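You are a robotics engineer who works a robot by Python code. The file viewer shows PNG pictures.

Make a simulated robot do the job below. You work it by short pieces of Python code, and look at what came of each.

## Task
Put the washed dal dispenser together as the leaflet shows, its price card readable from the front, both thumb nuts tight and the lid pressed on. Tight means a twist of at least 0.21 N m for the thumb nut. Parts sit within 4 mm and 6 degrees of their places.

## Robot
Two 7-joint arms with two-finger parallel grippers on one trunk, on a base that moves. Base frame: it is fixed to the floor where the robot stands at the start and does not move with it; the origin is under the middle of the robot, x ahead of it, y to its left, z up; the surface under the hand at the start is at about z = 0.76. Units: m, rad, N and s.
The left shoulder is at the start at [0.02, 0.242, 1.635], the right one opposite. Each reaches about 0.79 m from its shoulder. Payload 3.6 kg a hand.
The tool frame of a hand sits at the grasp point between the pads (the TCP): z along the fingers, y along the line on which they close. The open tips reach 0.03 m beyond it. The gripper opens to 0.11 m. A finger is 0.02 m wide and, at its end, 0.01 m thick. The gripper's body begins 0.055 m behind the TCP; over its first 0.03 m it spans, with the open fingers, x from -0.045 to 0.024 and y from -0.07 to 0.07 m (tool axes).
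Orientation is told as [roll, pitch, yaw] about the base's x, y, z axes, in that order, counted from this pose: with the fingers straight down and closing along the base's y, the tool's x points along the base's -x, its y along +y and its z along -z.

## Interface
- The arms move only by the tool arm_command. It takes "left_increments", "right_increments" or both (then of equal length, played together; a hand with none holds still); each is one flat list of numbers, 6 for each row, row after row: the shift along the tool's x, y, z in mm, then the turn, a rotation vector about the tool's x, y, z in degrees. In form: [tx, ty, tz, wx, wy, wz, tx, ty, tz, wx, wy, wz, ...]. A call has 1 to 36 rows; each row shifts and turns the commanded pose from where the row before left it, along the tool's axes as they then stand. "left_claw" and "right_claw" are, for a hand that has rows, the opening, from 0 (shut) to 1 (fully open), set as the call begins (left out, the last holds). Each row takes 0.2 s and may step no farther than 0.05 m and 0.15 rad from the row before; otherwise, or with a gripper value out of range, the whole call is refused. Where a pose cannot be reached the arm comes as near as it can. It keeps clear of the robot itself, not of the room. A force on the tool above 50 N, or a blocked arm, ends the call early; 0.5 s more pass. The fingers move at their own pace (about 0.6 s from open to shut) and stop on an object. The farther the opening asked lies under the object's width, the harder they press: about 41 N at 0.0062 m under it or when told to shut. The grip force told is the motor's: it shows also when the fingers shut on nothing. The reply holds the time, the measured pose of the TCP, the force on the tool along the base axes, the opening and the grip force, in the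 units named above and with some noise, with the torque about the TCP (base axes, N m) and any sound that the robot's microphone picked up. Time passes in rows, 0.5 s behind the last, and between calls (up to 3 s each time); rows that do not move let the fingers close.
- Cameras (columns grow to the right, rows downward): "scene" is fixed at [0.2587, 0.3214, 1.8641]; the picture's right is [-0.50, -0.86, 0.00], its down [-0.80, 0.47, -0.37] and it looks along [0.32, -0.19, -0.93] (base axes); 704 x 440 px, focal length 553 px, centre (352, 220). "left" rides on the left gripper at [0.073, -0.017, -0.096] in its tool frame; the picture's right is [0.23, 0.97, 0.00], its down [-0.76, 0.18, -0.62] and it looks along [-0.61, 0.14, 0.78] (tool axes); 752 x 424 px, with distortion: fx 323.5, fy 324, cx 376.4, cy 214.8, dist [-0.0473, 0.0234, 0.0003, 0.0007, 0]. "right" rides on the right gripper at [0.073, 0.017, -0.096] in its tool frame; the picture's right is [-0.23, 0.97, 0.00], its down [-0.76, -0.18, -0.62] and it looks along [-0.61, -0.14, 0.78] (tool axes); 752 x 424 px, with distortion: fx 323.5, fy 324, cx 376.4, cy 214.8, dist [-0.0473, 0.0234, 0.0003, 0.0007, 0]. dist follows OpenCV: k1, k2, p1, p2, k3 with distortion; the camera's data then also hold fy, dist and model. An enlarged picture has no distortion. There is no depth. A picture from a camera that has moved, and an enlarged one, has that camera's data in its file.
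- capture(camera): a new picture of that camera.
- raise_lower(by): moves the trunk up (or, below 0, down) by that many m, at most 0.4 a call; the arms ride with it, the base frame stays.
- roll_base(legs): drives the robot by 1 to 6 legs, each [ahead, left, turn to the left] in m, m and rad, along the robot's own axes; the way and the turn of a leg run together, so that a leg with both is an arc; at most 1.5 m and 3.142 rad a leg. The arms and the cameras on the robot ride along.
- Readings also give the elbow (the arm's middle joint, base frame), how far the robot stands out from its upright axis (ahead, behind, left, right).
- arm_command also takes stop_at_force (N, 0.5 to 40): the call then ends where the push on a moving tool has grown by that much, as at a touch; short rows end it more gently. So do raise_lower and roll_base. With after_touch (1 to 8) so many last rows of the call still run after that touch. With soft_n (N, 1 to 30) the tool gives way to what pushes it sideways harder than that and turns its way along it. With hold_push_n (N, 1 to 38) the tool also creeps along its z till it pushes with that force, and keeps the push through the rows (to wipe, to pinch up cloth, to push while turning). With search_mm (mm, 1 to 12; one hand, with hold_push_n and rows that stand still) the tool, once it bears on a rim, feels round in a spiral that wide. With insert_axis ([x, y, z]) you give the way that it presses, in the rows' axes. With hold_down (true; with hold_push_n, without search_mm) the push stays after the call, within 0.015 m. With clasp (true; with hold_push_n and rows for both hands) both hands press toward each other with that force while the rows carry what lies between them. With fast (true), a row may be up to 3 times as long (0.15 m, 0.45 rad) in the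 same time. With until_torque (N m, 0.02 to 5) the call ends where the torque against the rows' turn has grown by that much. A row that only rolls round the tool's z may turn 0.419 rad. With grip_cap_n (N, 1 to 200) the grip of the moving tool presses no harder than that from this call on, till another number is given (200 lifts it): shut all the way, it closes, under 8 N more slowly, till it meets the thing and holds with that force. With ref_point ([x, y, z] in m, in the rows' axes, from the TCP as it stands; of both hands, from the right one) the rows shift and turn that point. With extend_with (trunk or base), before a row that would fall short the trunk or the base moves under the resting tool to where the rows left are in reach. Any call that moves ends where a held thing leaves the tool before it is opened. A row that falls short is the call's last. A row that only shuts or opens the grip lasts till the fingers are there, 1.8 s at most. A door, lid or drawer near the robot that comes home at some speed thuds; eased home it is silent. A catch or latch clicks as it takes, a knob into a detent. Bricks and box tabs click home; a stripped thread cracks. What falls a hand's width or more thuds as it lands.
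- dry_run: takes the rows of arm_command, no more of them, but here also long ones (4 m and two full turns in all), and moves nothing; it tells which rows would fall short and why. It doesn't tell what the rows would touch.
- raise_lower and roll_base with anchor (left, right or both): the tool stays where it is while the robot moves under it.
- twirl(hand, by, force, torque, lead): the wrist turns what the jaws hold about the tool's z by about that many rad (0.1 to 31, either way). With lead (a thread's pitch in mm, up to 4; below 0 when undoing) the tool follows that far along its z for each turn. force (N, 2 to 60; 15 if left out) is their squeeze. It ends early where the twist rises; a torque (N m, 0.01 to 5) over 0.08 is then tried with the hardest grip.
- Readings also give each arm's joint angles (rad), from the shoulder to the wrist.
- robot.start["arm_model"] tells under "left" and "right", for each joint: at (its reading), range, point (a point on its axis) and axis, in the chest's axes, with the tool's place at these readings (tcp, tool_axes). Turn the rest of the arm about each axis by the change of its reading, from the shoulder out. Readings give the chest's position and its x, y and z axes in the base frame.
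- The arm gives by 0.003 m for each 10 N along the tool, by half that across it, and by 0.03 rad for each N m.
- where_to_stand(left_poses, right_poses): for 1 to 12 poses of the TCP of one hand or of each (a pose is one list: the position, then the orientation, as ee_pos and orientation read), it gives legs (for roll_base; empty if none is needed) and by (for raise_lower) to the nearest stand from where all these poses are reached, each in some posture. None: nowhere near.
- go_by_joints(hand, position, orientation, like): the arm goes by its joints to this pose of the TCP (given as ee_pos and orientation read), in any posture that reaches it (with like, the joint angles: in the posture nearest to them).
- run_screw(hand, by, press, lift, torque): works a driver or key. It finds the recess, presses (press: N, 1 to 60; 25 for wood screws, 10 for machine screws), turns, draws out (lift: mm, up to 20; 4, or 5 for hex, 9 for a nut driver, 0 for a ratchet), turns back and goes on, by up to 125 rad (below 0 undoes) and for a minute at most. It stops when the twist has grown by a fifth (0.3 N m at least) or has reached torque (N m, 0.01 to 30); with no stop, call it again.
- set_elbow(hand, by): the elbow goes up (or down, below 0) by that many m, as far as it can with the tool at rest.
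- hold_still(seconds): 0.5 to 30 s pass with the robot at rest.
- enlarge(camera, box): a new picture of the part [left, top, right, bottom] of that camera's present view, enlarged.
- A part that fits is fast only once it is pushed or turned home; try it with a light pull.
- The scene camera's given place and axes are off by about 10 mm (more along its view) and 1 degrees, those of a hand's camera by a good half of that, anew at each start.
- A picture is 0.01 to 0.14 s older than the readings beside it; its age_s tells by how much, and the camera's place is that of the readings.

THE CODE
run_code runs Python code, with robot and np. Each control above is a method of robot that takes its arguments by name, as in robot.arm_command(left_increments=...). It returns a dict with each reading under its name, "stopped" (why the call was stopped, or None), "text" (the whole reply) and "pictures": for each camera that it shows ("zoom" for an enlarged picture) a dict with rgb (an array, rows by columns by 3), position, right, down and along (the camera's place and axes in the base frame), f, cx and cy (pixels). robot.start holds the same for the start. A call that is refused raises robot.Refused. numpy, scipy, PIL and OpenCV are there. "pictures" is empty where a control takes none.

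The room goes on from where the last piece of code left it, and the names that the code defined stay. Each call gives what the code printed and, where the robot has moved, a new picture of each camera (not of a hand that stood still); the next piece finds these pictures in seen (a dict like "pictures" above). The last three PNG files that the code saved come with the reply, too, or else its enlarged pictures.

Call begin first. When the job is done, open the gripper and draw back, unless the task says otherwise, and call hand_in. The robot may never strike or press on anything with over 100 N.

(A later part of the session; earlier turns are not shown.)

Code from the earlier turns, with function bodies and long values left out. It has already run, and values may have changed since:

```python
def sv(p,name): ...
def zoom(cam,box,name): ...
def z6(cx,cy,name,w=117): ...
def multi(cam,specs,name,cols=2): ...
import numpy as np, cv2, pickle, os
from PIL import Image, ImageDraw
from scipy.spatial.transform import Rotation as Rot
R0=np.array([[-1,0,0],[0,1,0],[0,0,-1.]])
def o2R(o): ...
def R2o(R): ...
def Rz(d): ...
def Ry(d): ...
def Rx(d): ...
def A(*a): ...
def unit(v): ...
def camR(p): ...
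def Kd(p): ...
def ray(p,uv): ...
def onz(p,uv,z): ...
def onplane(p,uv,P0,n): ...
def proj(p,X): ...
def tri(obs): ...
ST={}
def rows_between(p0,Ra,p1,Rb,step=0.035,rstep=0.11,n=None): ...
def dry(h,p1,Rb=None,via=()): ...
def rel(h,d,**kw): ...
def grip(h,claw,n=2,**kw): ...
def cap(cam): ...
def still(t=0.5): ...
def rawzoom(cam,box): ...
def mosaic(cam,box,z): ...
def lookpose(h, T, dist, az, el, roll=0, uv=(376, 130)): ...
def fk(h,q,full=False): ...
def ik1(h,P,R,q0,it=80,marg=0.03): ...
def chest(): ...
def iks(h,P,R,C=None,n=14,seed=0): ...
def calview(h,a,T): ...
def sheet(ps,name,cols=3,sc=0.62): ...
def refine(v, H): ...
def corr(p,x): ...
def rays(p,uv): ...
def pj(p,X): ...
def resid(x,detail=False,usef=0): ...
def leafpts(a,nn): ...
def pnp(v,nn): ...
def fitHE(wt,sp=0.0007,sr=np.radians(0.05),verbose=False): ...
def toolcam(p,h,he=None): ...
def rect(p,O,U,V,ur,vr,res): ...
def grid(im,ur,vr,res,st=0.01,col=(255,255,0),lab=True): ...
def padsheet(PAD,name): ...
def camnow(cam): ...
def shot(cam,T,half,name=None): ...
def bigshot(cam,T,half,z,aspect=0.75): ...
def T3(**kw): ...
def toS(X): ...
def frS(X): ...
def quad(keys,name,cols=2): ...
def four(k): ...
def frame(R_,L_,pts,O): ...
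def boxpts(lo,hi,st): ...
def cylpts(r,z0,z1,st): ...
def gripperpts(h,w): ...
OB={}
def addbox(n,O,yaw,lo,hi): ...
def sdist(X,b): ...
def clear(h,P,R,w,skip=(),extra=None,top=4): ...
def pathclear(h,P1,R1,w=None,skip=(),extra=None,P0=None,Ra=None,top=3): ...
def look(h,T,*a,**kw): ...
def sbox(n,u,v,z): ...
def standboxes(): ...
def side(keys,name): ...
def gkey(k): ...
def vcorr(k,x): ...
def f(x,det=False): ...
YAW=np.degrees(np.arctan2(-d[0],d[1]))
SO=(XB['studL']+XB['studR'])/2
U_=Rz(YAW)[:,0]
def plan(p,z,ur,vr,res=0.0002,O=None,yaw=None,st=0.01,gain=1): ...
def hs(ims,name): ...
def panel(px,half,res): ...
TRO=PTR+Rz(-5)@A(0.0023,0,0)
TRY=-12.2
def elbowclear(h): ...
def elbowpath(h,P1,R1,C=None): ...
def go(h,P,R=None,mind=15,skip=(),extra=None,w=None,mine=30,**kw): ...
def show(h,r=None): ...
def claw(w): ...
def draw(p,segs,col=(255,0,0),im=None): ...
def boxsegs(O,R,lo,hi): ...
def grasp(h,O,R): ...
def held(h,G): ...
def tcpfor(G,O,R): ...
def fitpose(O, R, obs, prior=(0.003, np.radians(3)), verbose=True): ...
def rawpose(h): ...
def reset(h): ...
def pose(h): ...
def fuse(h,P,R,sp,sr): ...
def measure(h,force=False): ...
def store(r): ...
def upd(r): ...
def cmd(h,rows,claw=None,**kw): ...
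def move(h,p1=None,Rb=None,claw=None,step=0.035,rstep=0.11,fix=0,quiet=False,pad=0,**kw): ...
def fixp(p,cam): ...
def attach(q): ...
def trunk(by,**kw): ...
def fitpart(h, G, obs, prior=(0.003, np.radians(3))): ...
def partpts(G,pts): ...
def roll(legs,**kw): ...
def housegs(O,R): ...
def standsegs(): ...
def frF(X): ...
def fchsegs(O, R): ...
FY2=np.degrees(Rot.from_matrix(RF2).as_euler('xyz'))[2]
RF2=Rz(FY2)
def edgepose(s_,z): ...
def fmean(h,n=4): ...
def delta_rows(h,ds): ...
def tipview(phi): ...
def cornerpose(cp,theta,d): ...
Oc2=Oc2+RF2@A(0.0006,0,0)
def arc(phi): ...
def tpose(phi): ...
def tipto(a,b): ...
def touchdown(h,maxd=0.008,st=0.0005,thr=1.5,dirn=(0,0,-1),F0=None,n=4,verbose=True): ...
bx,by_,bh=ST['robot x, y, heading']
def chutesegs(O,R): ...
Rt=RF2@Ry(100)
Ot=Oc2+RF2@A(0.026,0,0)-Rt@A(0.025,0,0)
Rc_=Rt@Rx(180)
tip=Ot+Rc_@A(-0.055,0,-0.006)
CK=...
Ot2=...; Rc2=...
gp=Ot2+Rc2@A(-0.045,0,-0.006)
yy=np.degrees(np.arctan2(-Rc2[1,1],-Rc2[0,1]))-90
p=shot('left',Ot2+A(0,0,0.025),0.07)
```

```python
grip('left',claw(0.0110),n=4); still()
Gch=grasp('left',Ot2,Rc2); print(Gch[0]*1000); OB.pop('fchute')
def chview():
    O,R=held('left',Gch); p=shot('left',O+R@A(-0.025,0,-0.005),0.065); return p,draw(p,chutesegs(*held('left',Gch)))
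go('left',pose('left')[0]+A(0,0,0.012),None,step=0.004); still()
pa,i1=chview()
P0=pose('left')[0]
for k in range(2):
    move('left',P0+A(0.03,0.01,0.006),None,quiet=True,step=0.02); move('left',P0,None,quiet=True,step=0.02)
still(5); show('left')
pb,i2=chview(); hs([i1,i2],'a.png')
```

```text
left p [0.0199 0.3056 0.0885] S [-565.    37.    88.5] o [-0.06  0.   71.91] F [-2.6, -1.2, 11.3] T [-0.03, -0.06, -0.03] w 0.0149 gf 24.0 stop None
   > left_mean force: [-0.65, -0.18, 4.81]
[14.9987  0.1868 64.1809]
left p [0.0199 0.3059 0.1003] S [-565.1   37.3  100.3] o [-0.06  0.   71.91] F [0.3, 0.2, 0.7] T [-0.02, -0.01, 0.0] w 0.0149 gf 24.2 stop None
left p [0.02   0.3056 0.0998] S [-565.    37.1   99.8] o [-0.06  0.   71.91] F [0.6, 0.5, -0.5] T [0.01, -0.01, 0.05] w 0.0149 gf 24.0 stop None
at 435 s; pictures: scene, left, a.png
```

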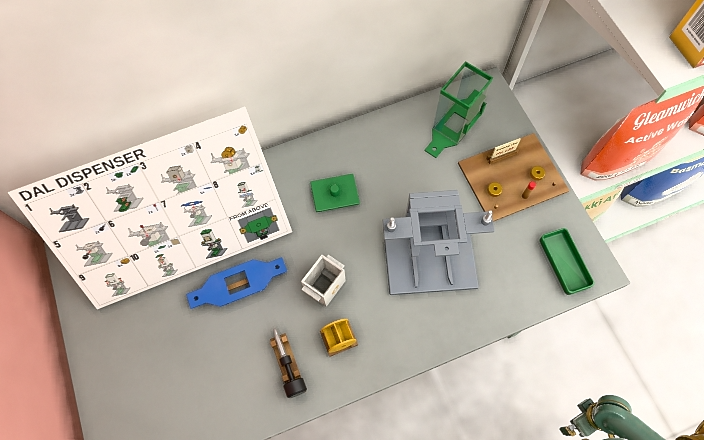

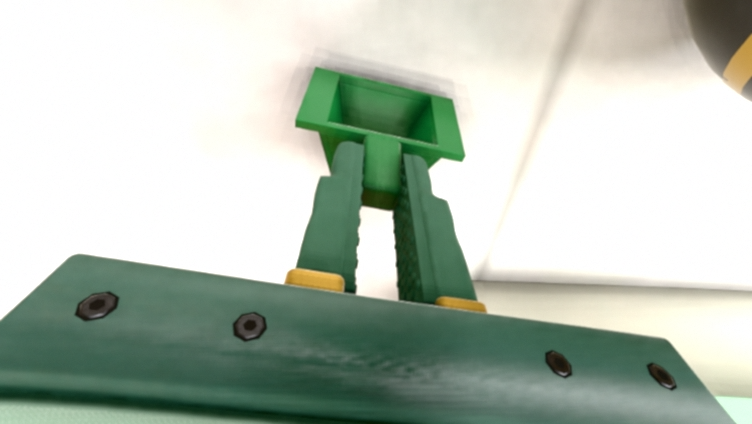

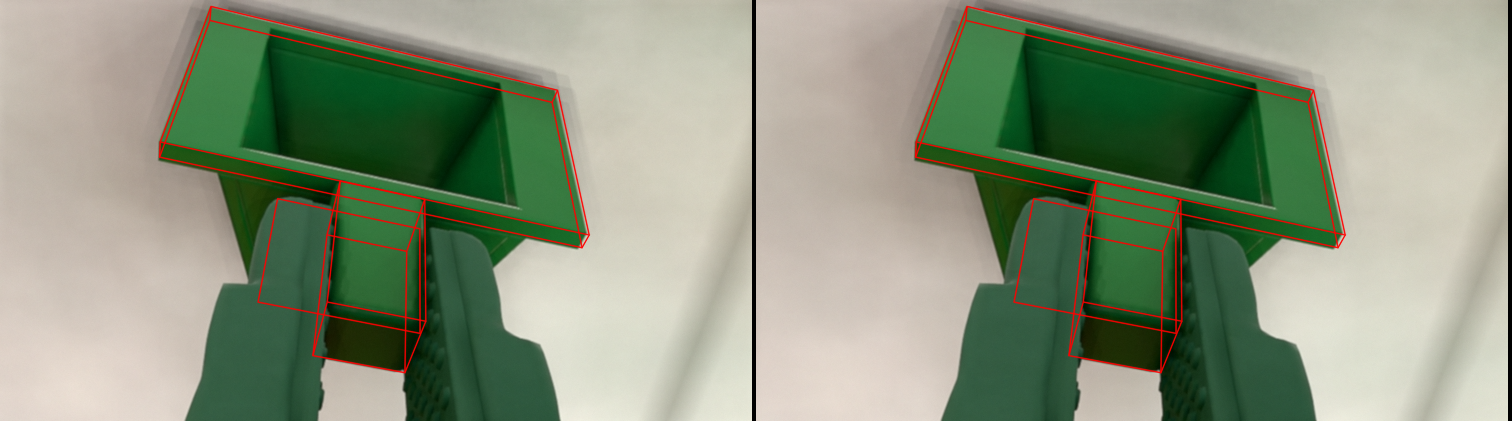

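```python
CHP=np.vstack([boxpts((-0.025,-0.038,-0.003),(0.025,0.038,0),0.004),boxpts((-0.022,-0.023,-0.04),(0.022,0.023,-0.003),0.005)])
ex=partpts(Gch,CHP)
go('left',A(0.07,0.29,0.21),None,step=0.015,extra=ex,mind=5)
trunk(0.2); print(ST['left_grip_width']); trunk(0.2); print(ST['left_grip_width']); trunk(0.17); print(ST['left_grip_width'])
go('left',A(0.07,0.26,0.93),None,step=0.015,extra=ex); still()
pb,i2=chview(); hs([i2],'a.png'); print(ST['left_elbow'],ST['stands out'],ST['left_joint angles'])
```

```text
left p [0.0698 0.29   0.2093] S [-513.5   45.7  209.3] o [-0.06  0.   71.91] F [0.6, -0.7, -0.4] T [0.0, 0.03, 0.0] w 0.0149 gf 24.8 stop None
trunk [-0.1656, 0.0568, 1.0839] L [0.0705, 0.2898, 0.4091] [-0.1657, 0.3153, 0.7665] (111, 'lshelf') R [0.0116, -0.2222, 0.4506] [-0.2402, -0.2354, 0.7845] (187, 'table') None
0.0149
trunk [-0.2321, 0.0561, 1.2862] L [0.0703, 0.2892, 0.6094] [-0.1558, 0.267, 0.9797] (128, 'lshelf') R [0.0109, -0.2228, 0.6493] [-0.2454, -0.2195, 0.9753] (199, 'table') None
0.0149
trunk [-0.2552, 0.0568, 1.4564] L [0.07, 0.2905, 0.7784] [-0.1516, 0.2668, 1.1595] (128, 'lshelf') R [0.0107, -0.2205, 0.8194] [-0.2479, -0.2058, 1.1472] (295, 'table') None
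0.0149
left p [0.0705 0.2602 0.9315] S [-499.3   19.5  931.5] o [ 0.29 -0.11 71.91] F [0.2, 0.2, -0.5] T [0.01, 0.01, 0.0] w 0.0149 gf 24.3 stop None
[-0.2159, 0.2745, 1.1443] [0.392, 0.315, 0.299, 0.348] [-0.021, -0.07, -0.049, 1.625, 0.564, -1.951, 1.936]
at 449 s; pictures: scene, right, left, a.png
```

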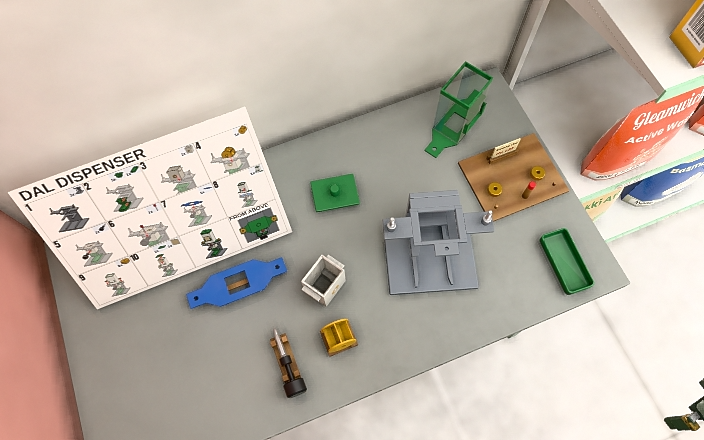

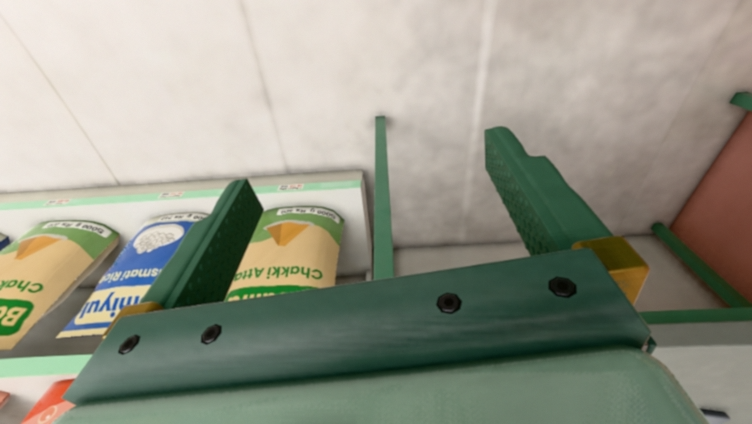

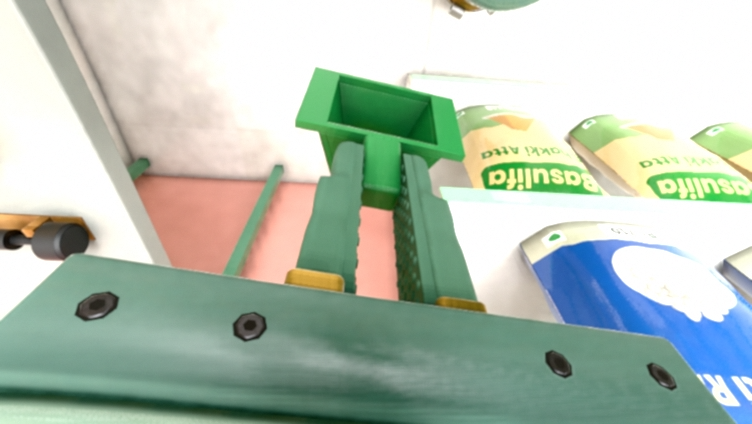

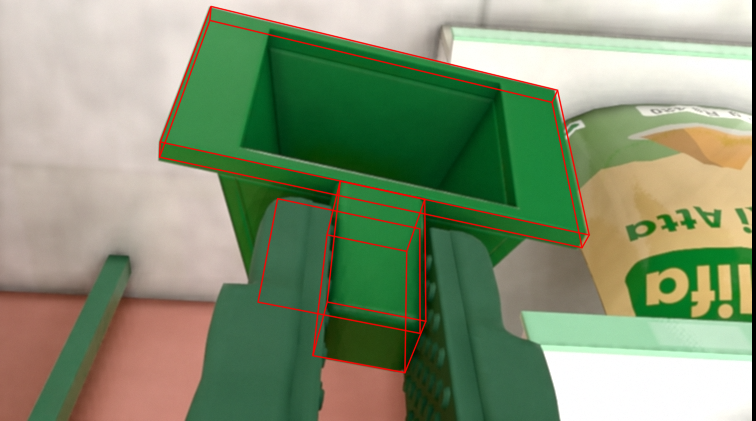

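```python
go('right',A(0.10,-0.24,0.97),Ry(-15)@R0)
bx,by_,bh=ST['robot x, y, heading']
roll([[0,0.0-by_,-bh],[-0.05-bx,0,0]],stop_at_force=15)
go('left',A(0.37,0.15,0.97),Rz(90)@R0,step=0.015,extra=ex)
go('right',A(0.33,-0.28,1.05),Ry(-20)@R0)
trunk(-0.09)
RS=Rz(YAW)
Pi,Ri=tcpfor(Gch,frS((-0.095,0,0.857)),RS); Pf,Rf=tcpfor(Gch,frS((0,0,0.854)),RS)
print(Pi,np.degrees(R2o(Ri)),ST['left_joint angles'])
print(dry('left',Pf,Rf,via=[(Pi,Ri)]))
for q,m,e in iks('left',Pi,Ri)[:6]: print(q.round(2),round(m,2),e)
print(pathclear('left',Pi,Ri,extra=ex),elbowpath('left',Pi,Ri),clear('left',Pf,Rf,0.03))
```

```text
right p [ 0.0999 -0.2409  0.9701] S [-246.1 -413.9  970.1] o [ -0.06 -14.95   0.  ] F [0.7, 0.5, 0.2] T [-0.03, -0.02, -0.04] w 0.1098 gf 0.1 stop None
base [-0.0508, -0.0023, 0.009] stands out [0.393, 0.286, 0.299, 0.368] chest [-0.0478, 0.0011, 1.4555] L [0.2774, 0.2067, 0.9332] [-0.0104, 0.2195, 1.1423] (169, 'lshelf') R [0.3074, -0.2942, 0.9693] [-0.0318, -0.2617, 1.1445] (142, 'shelf') None
left p [0.3698 0.1494 0.969 ] S [-182.3   56.3  969. ] o [ 0.17  0.06 89.95] F [-0.3, -0.7, -0.2] T [-0.03, 0.05, -0.03] w 0.0149 gf 24.3 stop None
right p [ 0.3295 -0.2806  1.0503] S [ -23.4 -345.2 1050.3] o [  0.   -20.05  -0.06] F [0.6, 0.8, 0.8] T [-0.01, -0.03, 0.01] w 0.1098 gf 0.0 stop None
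trunk [-0.0414, 0.0003, 1.3664] L [0.3683, 0.1503, 0.8801] [0.0862, 0.2007, 1.0754] (156, 's_tab') R [0.3296, -0.2803, 0.9609] [-0.0082, -0.2365, 1.0502] (143, 'shelf') None
[0.3634 0.0894 0.855 ] [ -0.0306  78.5921 153.162 ] [0.29, -0.127, -0.145, 1.382, 0.593, -2.032, 2.409]
every row is in reach
[-0.12 -0.18  0.03  1.21  2.09 -0.59  1.  ] 0.22 [-0.0401  0.1873  1.058 ]
[-0.12 -0.15 -0.02  1.21 -1.28  0.55 -2.46] 0.25 [-0.0404  0.1953  1.0566]
[ 0.05  0.27 -0.74  1.21  0.6   0.41  2.63] 0.37 [0.0018 0.306  1.0603]
[ 0.34  0.43 -1.33  1.21  1.27  0.77  2.21] 0.79 [0.071  0.3476 1.0864]
[-0.08 -0.36  0.32  1.21  1.82 -0.82  1.14] 0.04 [-0.0295  0.1402  1.0698]
[-0.08  0.07 -0.35  1.21 -0.49  0.36 -2.85] 0.15 [-0.0305  0.2526  1.0529]
[(16.0, 'held', 'table', 0.32), (27.7, 'held', 's_rail1', 0.72), (29.6, 'held', 's_base', 0.64)] ((122, 'table', 1.0), array([-0.0384,  0.171 ,  1.0612])) [(2.6, 'fing', 's_fork-1'), (2.6, 'fing', 's_fork1'), (47.9, 'fing', 's_tab'), (52.8, 'fing', 's_deck')]
at 461 s; pictures: scene, right, left
```

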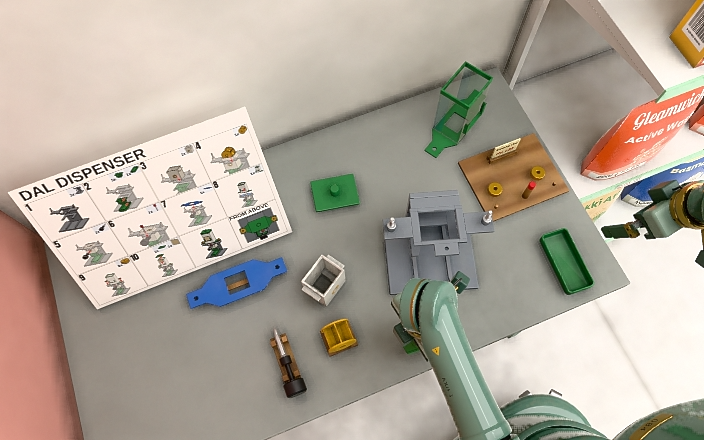

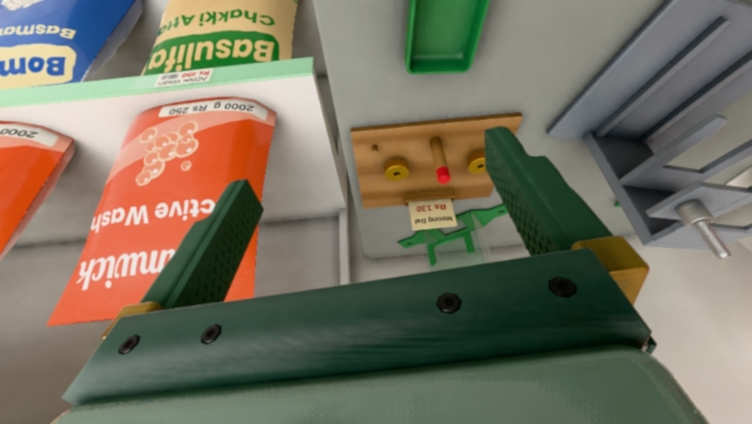

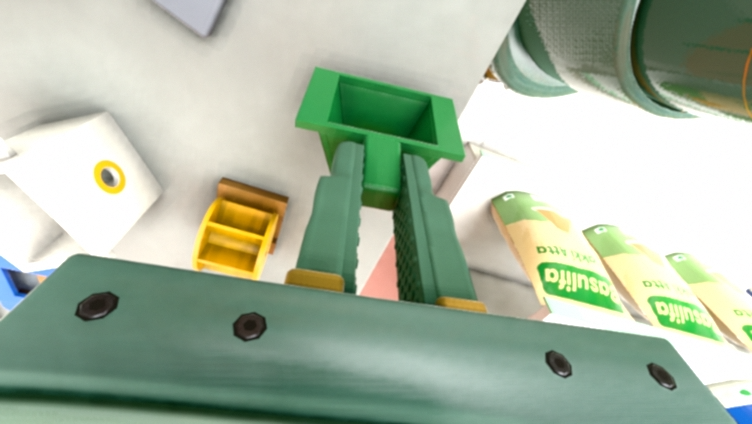

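```python
P0,Ra=pose('left'); rv=Rot.from_matrix(Ra.T@Ri).as_rotvec(); ims=[]
for t in(0.35,0.7,1.0):
    go('left',P0+t*(Pi-P0)+A(0,0,0.008*np.sin(np.pi*t)),Ra@Rot.from_rotvec(rv*t).as_matrix(),step=0.01,rstep=0.05,extra=ex,mind=10); print(ST['left_joint angles'])
    pb,i2=chview(); ims.append(cv2.resize(i2,None,fx=0.66,fy=0.66,interpolation=cv2.INTER_AREA))
hs(ims,'a.png'); still()
p=shot('left',frS((-0.05,0,0.85)),0.10); O,R=held('left',Gch); p2=shot('scene',frS((-0.05,0,0.85)),0.11)
hs([draw(p,standsegs(),(255,255,0),draw(p,chutesegs(O,R))),draw(p2,standsegs(),(255,255,0),draw(p2,chutesegs(O,R)))],'b.png'); print(toS(O)*1000)
```

```text
left p [0.3667 0.1281 0.8776] S [-175.4   36.   877.6] o [-11.8   26.36 106.05] F [-0.1, -0.1, 0.5] T [0.03, -0.03, 0.03] w 0.0149 gf 24.5 stop None
[0.07, -0.082, -0.066, 1.59, 0.728, -1.52, 2.36]
left p [0.3647 0.1072 0.869 ] S [-167.8   16.4  869. ] o [-16.96  54.6  121.01] F [-0.4, -0.1, -0.4] T [-0.01, 0.03, -0.01] w 0.0149 gf 24.2 stop None
[-0.106, -0.063, -0.051, 1.534, 0.991, -0.82, 2.059]
left p [0.3639 0.0895 0.8551] S [-160.5    0.3  855.1] o [  0.97  78.5  154.3 ] F [1.0, -0.1, -0.3] T [-0.01, 0.0, 0.01] w 0.0149 gf 24.4 stop None
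[0.175, 0.37, -1.018, 1.216, 1.031, 0.565, 2.332]
[-94.2426   0.2624 857.2285]
at 471 s; pictures: scene, left, a.png, b.png
```

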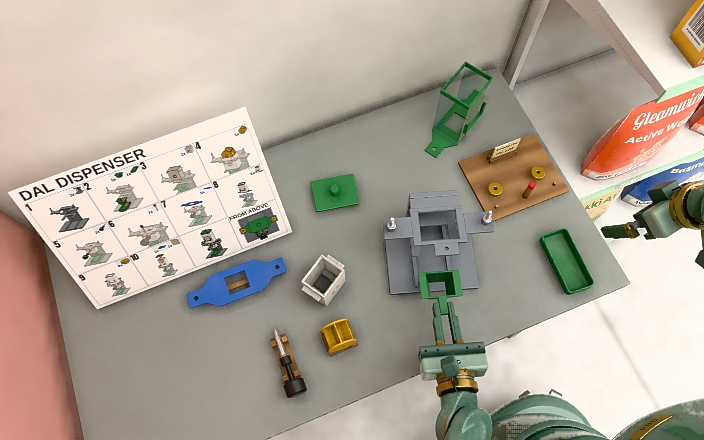

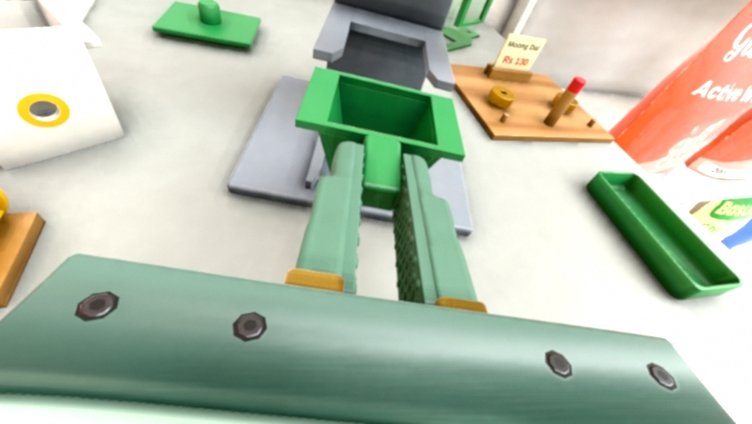

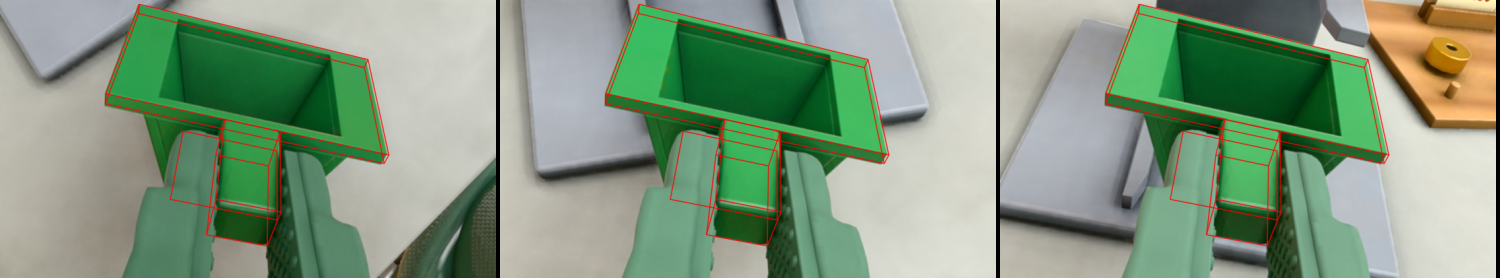

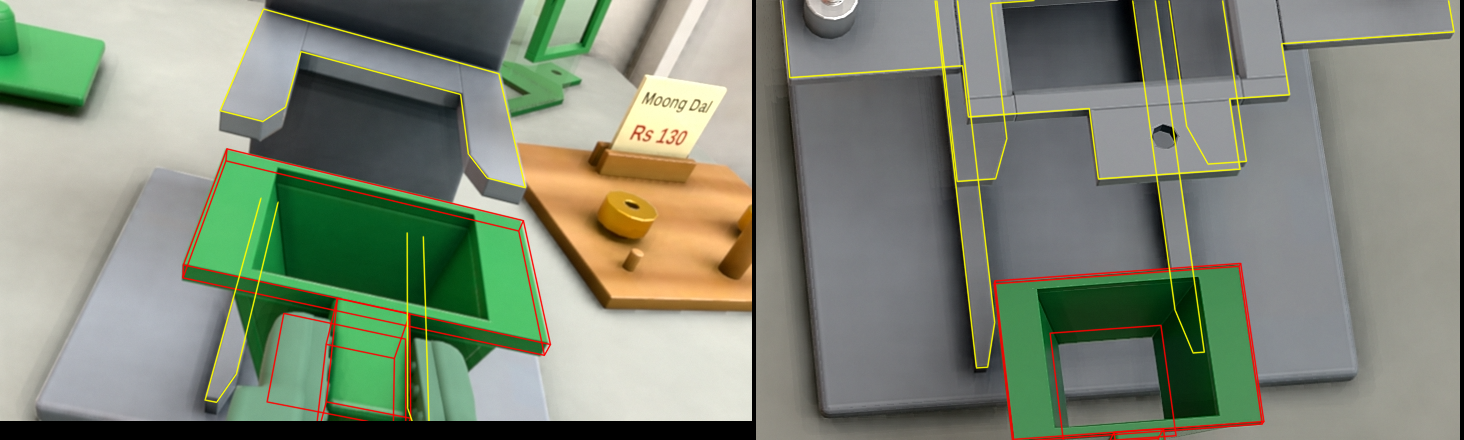

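```python
F0=fmean('left',6)
r=move('left',*tcpfor(Gch,frS((-0.06,0,0.8557)),RS),step=0.008)
r=move('left',*tcpfor(Gch,frS((-0.003,0,0.8555)),RS),step=0.004,stop_at_force=4,pad=3)
print(toS(held('left',Gch)[0])*1000)
assert not r['stopped']
touchdown('left',maxd=0.005,st=0.0005,thr=0.9,F0=F0)
print(toS(held('left',Gch)[0])*1000)
touchdown('left',maxd=0.006,st=0.0007,thr=1.8,dirn=U_,F0=F0)
O,R=held('left',Gch); print(toS(O)*1000)
p=shot('left',frS((-0.02,0,0.85)),0.08); O,R=held('left',Gch); p2=shot('scene',frS((-0.02,0,0.85)),0.1)
hs([draw(p,standsegs(),(255,255,0),draw(p,chutesegs(O,R))),draw(p2,chutesegs(O,R))],'b.png')
```

```text
left p [0.3946 0.0737 0.8535] S [-125.9    0.1  853.5] o [  0.74  78.38 154.01] F [-0.7, -0.5, -0.4] T [0.04, 0.03, 0.01] w 0.0149 gf 24.4 stop None
left p [0.4452 0.0479 0.8537] S [-69.1   0.1 853.7] o [ -0.52  78.67 152.92] F [0.1, -1.1, 0.0] T [-0.01, 0.03, 0.01] w 0.0149 gf 23.7 stop None
   > left_mean force: [0.09, 0.1, -0.2]
[ -3.264    0.0933 855.7596]
0.5:[-0.1 -0.1  0. ] 1.0:[-0.3 -0.2  0.2] 1.5:[-0.1 -0.6  0.1] 2.0:[-0.6 -0.2  0.4] 2.5:[-0.5 -0.2  0.7] 3.0:[-0.7  0.   3.3]
left p [0.4448 0.0481 0.8508] S [-69.6   0.1 850.8] o [ -0.11  79.01 153.15] F [0.1, 0.2, 3.0] T [-0.07, -0.11, 0.03] w 0.0149 gf 24.2 stop None
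[ -3.725    0.1656 852.8234]
0.7:[-0.3 -0.3  1.7] 1.4:[ 0.  -0.4  1.5] 2.1:[-1.  -0.   3.3] 2.8:[-0.8 -0.1  3.4] 3.5:[-0.3 -0.1  1.7] 4.2:[-0.2 -0.2  1.3] 4.9:[-0.9 -0.1  1.3] 5.6:[-2.6  0.3  1.9]
left p [0.4502 0.0454 0.8513] S [-63.5   0.1 851.3] o [ -0.46  78.78 153.04] F [-2.0, 2.1, 1.7] T [-0.06, -0.08, -0.06] w 0.0149 gf 24.3 stop None
[  2.3802   0.2382 853.446 ]
at 493 s; pictures: scene, left, b.png
```

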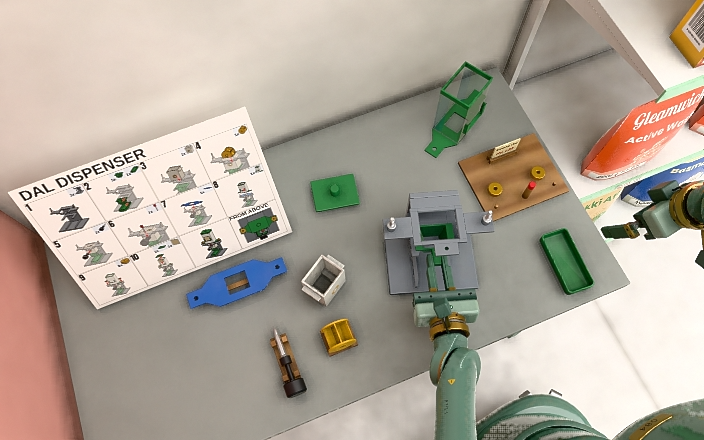

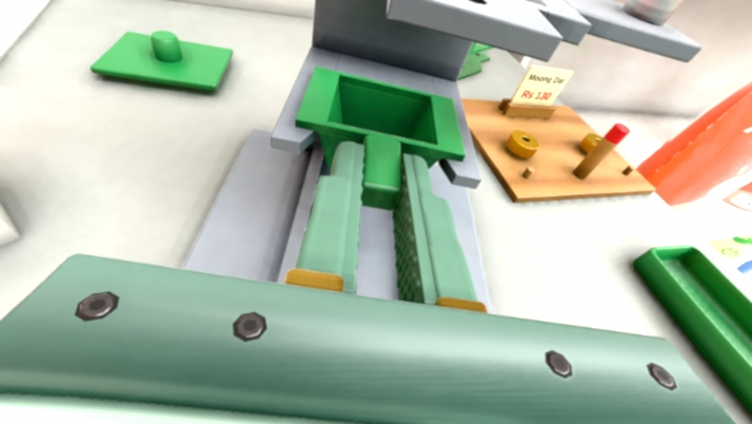

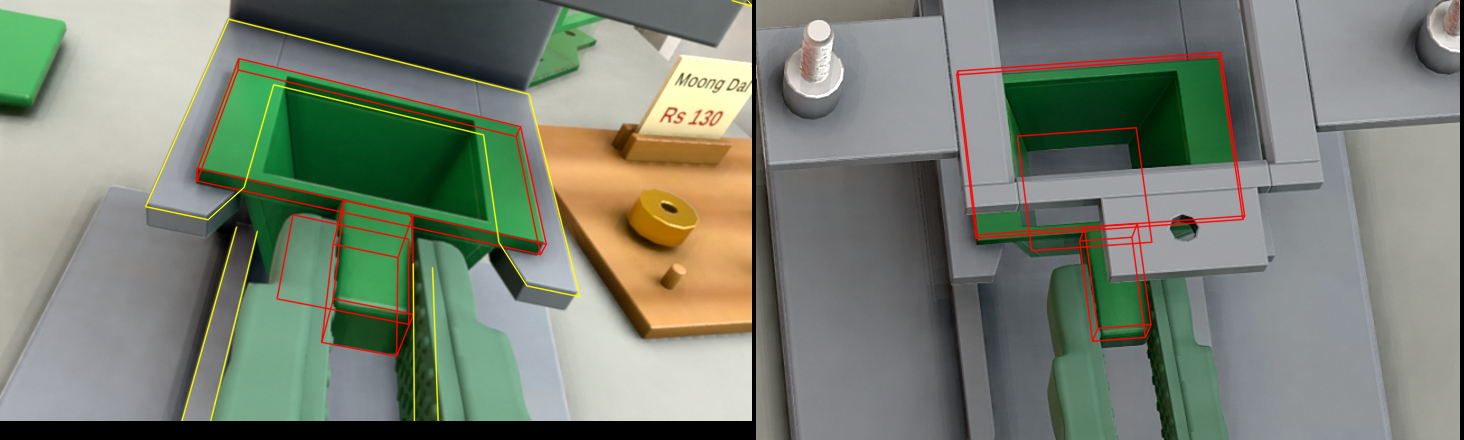

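```python
cmd('left',delta_rows('left',[-U_*0.0009+A(0,0,0.0003)])+[[0]*6])
grip('left',claw(0.026),n=3)
move('left',pose('left')[0]-U_*0.05,None,step=0.008); still()
Och=frS((0,0,0.853))
p=shot('left',frS((-0.02,0,0.85)),0.08); p2=shot('scene',frS((-0.02,0,0.85)),0.1)
hs([draw(p,standsegs(),(255,255,0),draw(p,chutesegs(Och,RS))),draw(p2,standsegs(),(255,255,0),draw(p2,chutesegs(Och,RS)))],'b.png')
addbox('s_chute',SO,YAW,(-0.025,-0.038,0.814),(0.025,0.038,0.853)); addbox('s_chandle',SO,YAW,(-0.055,-0.008,0.841),(-0.025,0.008,0.853))
```

```text
left p [0.4492 0.0457 0.8515] S [-64.6  -0.1 851.5] o [ -0.34  78.84 153.09] F [0.5, -0.3, -0.2] T [-0.02, 0.0, 0.01] w 0.0262 gf 0.1 stop None
   > left_mean force: [-0.28, -0.11, -0.16]
left p [0.4045 0.0686 0.8515] S [-114.8    0.1  851.5] o [ -0.06  78.78 153.21] F [-0.3, 1.0, 0.3] T [-0.02, -0.04, 0.0] w 0.0262 gf 0.0 stop None
at 497 s; pictures: scene, left, b.png
```

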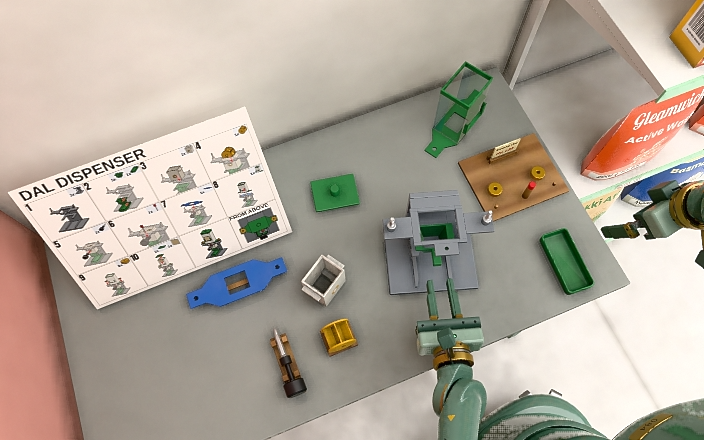

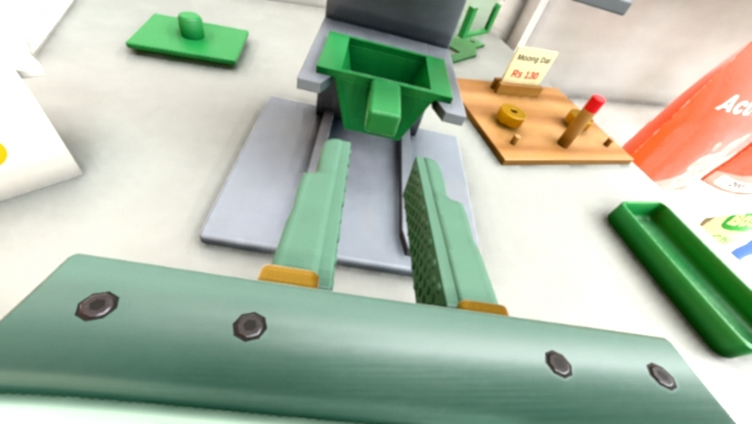

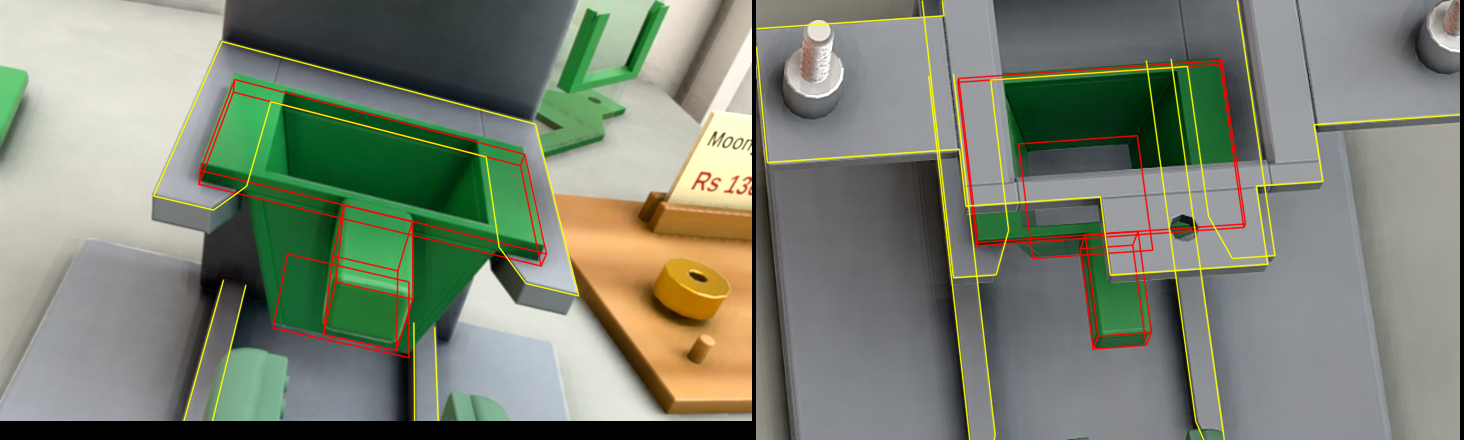

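```python
TRP=boxpts((-0.064,-0.028,-0.0225),(0.064,0.028,0),0.005)
Rg=Ry(-35)@R0; Gtr=(-Rg.T@A(-0.0554,0,0.0175),Rg.T)
poses=[tcpfor(Gtr,TRO,Rz(TRY)),tcpfor(Gtr,frS((-0.12,0,0.803)),RS),tcpfor(Gtr,frS((-0.008,0,0.792)),RS)]
def chestfor(bx,by_,hd,z):
    zs=[1.6345,1.575,1.483,1.39,1.3616,1.283,1.188,1.083,0.961,0.887]; xs=[0.001,0.002,0.004,0.011,0.015,0.027,0.052,0.092,0.149,0.185]; ps_=[0,0.0016,0.0077,0.0266,0.037,0.078,0.15,0.26,0.427,0.538]
    x_=np.interp(z,zs[::-1],xs[::-1]); pt=np.interp(z,zs[::-1],ps_[::-1])
    return A(bx,by_,z)+Rz(hd)@A(x_,0,0),Rz(hd)@Ry(np.degrees(pt))
def feas(h,poses,C,n=8):
    out=[]
    for P,R in poses:
        so_=iks(h,P,R,C,n=n); out.append(None if not so_ else round(max(m for q,m,e in so_),2))
    return out
for h,b in(('right',(-0.05,0.0,0,1.30)),('right',(-0.02,0.08,0,1.28)),('right',(-0.05,0.10,0,1.28)),('left',(-0.05,-0.2,0,1.32)),('left',(-0.05,-0.15,0,1.32))):
    print(h,b,feas(h,poses,chestfor(*b)))
print(robot.where_to_stand(left_poses=[list(P)+list(R2o(R)) for P,R in poses])['text'])
print(robot.where_to_stand(right_poses=[list(P)+list(R2o(R)) for P,R in poses])['text'])
```

```text
right (-0.05, 0.0, 0, 1.3) [np.float64(0.62), np.float64(0.03), np.float64(0.03)]
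right (-0.02, 0.08, 0, 1.28) [np.float64(0.45), np.float64(0.32), np.float64(0.42)]
right (-0.05, 0.1, 0, 1.28) [np.float64(0.52), np.float64(0.37), np.float64(0.46)]
left (-0.05, -0.2, 0, 1.32) [np.float64(0.65), np.float64(0.83), np.float64(0.99)]
left (-0.05, -0.15, 0, 1.32) [np.float64(0.5), np.float64(0.79), np.float64(0.84)]
legs: [[-0.075, 0.0, 0.0]]
by: -0.3
legs: [[0.0, 0.075, 0.0]]
by: -0.2
at 497 s; pictures: scene
```

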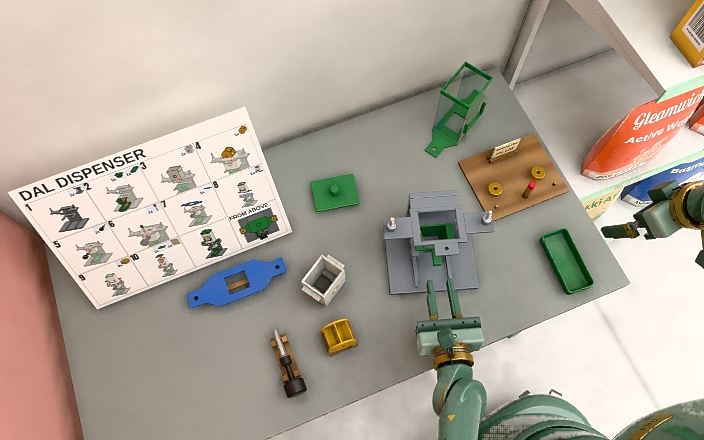

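```python
go('left',A(0.36,0.11,0.90),None,mind=10)
print(ST['left_joint angles'])
go('left',A(0.35,0.16,0.93),Rz(70)@R0); print(ST['left_joint angles'])
go('left',A(0.35,0.18,0.95),Rz(-12)@Ry(-35)@R0); print(ST['left_joint angles'],ST['left_elbow'])
go('right',A(0.25,-0.33,0.92),Ry(-10)@R0); print(ST['right_elbow'],ST['right_joint angles'])
bx,by_,bh=ST['robot x, y, heading']
roll([[-0.05,0,-bh],[0,-0.19-by_,0]])
trunk(-0.06)
print(dry('left',poses[0][0]+A(0,0,0.06),poses[0][1]),dry('left',*poses[0]))
```

```text
left p [0.3598 0.1101 0.8993] S [-173.5   16.9  899.3] o [ -0.34  78.72 152.98] F [-0.6, 0.5, -0.6] T [0.04, 0.01, -0.02] w 0.0262 gf 0.0 stop None
   elbow [0.0042, 0.3597, 1.0778] predicted [0.0012 0.3596 1.0759] (51, 'lshelf')
[0.063, 0.456, -0.86, 1.466, 1.182, 0.41, 2.183]
left p [0.3506 0.1607 0.9304] S [-204.6   57.8  930.4] o [-0.11 -0.23 70.19] F [0.0, 0.2, 0.1] T [0.02, -0.03, -0.01] w 0.0262 gf 0.0 stop None
[0.478, 0.379, -0.757, 1.635, 1.293, -2.108, 2.67]
left p [0.3496 0.1797 0.9501] S [-214.1   74.2  950.1] o [  0.   -34.78 -12.2 ] F [0.1, 0.2, -0.3] T [0.01, -0.03, -0.04] w 0.0262 gf 0.2 stop None
   elbow [0.0925, 0.4446, 1.1556] predicted [0.0926 0.4447 1.1557] (46, 'lshelf')
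[0.499, 0.785, -1.157, 2.0, 0.585, -1.307, 1.386] [0.0925, 0.4446, 1.1556]
right p [ 0.2495 -0.3297  0.9201] S [ -72.4 -425.2  920.1] o [  0.23 -10.43   0.17] F [0.5, -0.7, 0.1] T [0.02, -0.03, 0.0] w 0.1098 gf 0.0 stop None
[-0.0616, -0.2549, 1.0568] [-0.187, 0.016, 0.295, 2.061, 0.827, -2.066, 0.449]
base [-0.0994, -0.1882, 0.002] stands out [0.434, 0.322, 0.516, 0.401] chest [-0.0895, -0.1877, 1.3662] L [0.302, -0.0116, 0.9501] [0.0492, 0.2537, 1.1557] (162, 'lshelf') R [0.199, -0.519, 0.9207] [-0.1099, -0.444, 1.0565] (193, 'shelf') None
trunk [-0.0797, -0.1898, 1.3055] L [0.3022, -0.0117, 0.8901] [-0.0099, 0.2131, 1.0437] (197, 'lshelf') R [0.1977, -0.5203, 0.8606] [-0.105, -0.4449, 0.9971] (192, 'shelf') None
every row is in reach every row is in reach
at 510 s; pictures: scene, right, left
```

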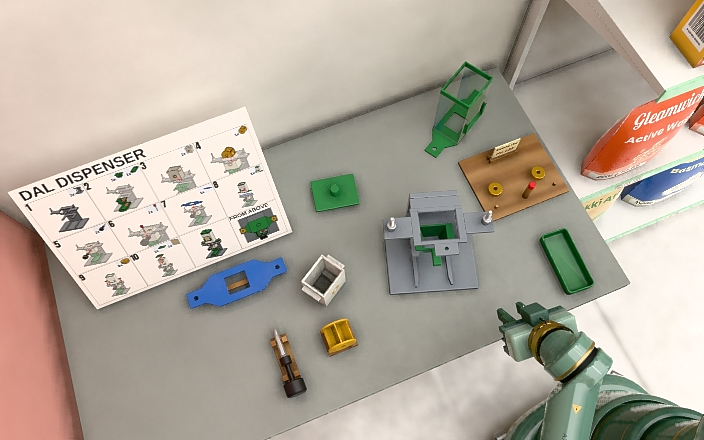

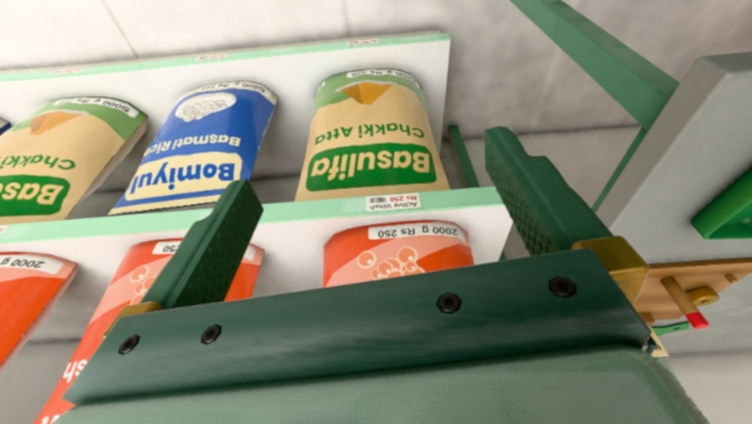

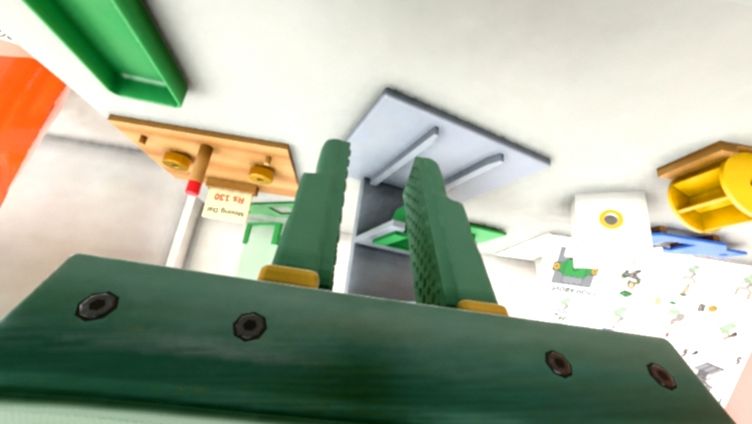

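```python
def rrect(a,b,r,z):
    pts=[]
    for (sx,sy,a0) in((1,1,0),(-1,1,90),(-1,-1,180),(1,-1,270)):
        for t in np.radians(np.linspace(a0,a0+90,5)): pts.append((sx*(a-r)+r*np.cos(t),sy*(b-r)+r*np.sin(t),z))
    return np.array(pts+pts[:1])
def traysegs(O,R): return [rrect(0.064,0.028,0.008,0)@R.T+O,rrect(0.064,0.028,0.008,-0.0205)@R.T+O]
go('left',poses[0][0]+A(-0.01,0,0.06),poses[0][1],claw=claw(0.08),w=0.08,fix=1); still()
p=shot('left',TRO,0.09); p2=shot('scene',TRO,0.13)
hs([draw(p,traysegs(TRO,Rz(TRY))),draw(p2,traysegs(TRO,Rz(TRY)))],'a.png')
```

```text
left p [ 0.2804 -0.1947  0.8598] S [-106.1 -290.8  859.8] o [  0.11 -34.95 -12.2 ] F [0.0, 0.4, -0.1] T [0.07, -0.02, -0.01] w 0.08 gf 0.1 stop None
at 512 s; pictures: scene, left, a.png
```

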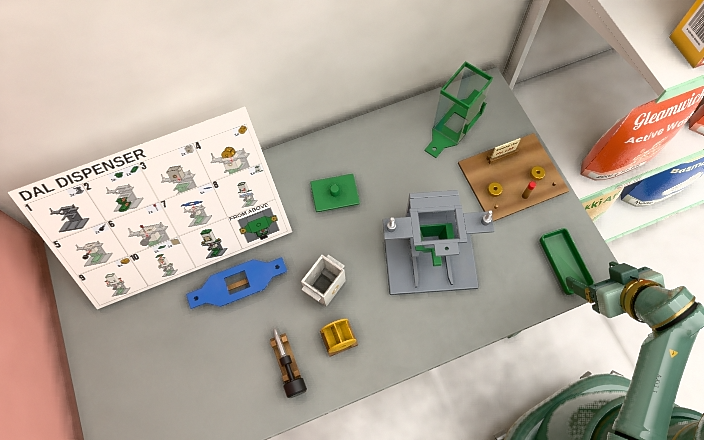

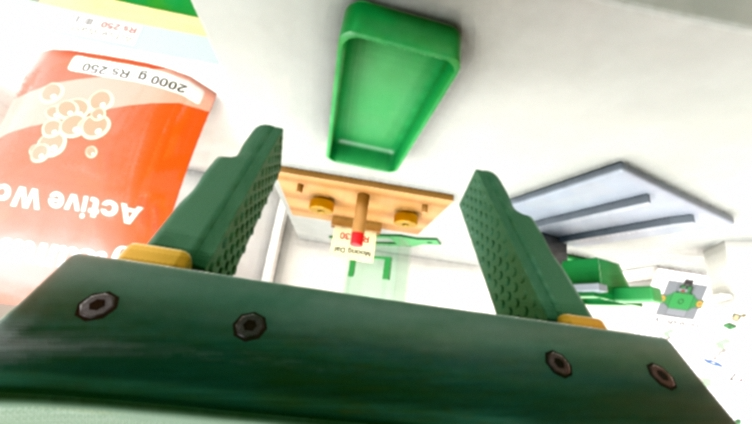

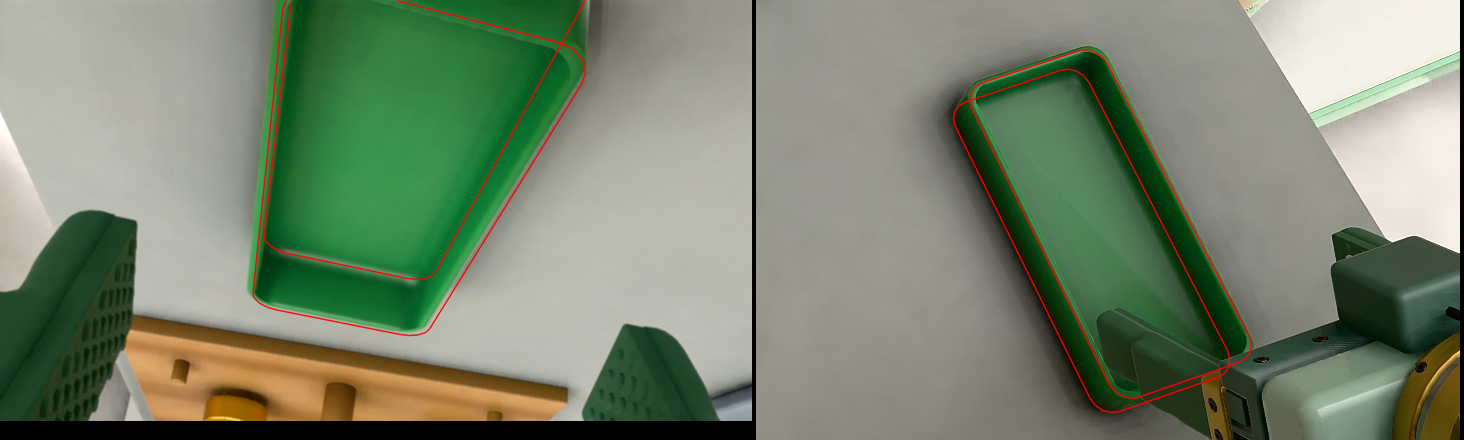

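```python
TRO=TRO+Rz(TRY)@A(0,-0.0012,0)
P,R=tcpfor(Gtr,TRO,Rz(TRY))
go('left',P+A(0,0,0.02),R,skip=['tray'],step=0.015); go('left',P,R,skip=['tray'],step=0.007,mind=6,fix=1)
grip('left',claw(0.0515),n=4); still()
Gtr=grasp('left',TRO,Rz(TRY)); print(Gtr[0]*1000); Gtr=(Gtr[0]*A(1,0,1),Gtr[1]); OB.pop('tray'); ex=partpts(Gtr,TRP)
go('left',pose('left')[0]+A(0,0,0.025),None,step=0.008,mind=5); still(1)
def trview():
    O,R=held('left',Gtr); p=shot('left',O+R@A(-0.02,0,-0.008),0.09); O,R=held('left',Gtr); p2=shot('scene',O,0.13)
    return [draw(p,traysegs(O,R)),draw(p2,traysegs(O,R))]
hs(trview(),'a.png')
```

```text
left p [ 0.2904 -0.196   0.8201] S [ -96.6 -287.5  820.1] o [  0.06 -35.01 -12.32] F [0.0, -0.1, 0.1] T [0.01, -0.01, -0.02] w 0.08 gf 0.2 stop None
left p [ 0.2906 -0.1958  0.7999] S [ -96.5 -287.2  799.9] o [  0.17 -34.89 -12.32] F [-0.3, 0.1, 0.4] T [-0.01, 0.03, 0.0] w 0.08 gf 0.1 stop None
left p [ 0.2908 -0.1958  0.7998] S [ -96.3 -287.2  799.8] o [  0.17 -34.89 -12.32] F [0.8, -0.1, 0.3] T [0.0, 0.01, -0.02] w 0.0568 gf 36.2 stop None
   > left_mean force: [0.22, -0.19, -0.05]
[-35.163   -0.0353  45.7631]
left p [ 0.2909 -0.1956  0.8248] S [ -96.3 -287.   824.8] o [  0.06 -34.84 -12.26] F [-0.8, -0.3, 0.1] T [-0.05, 0.02, 0.01] w 0.0568 gf 36.4 stop None
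at 518 s; pictures: scene, left, a.png
```

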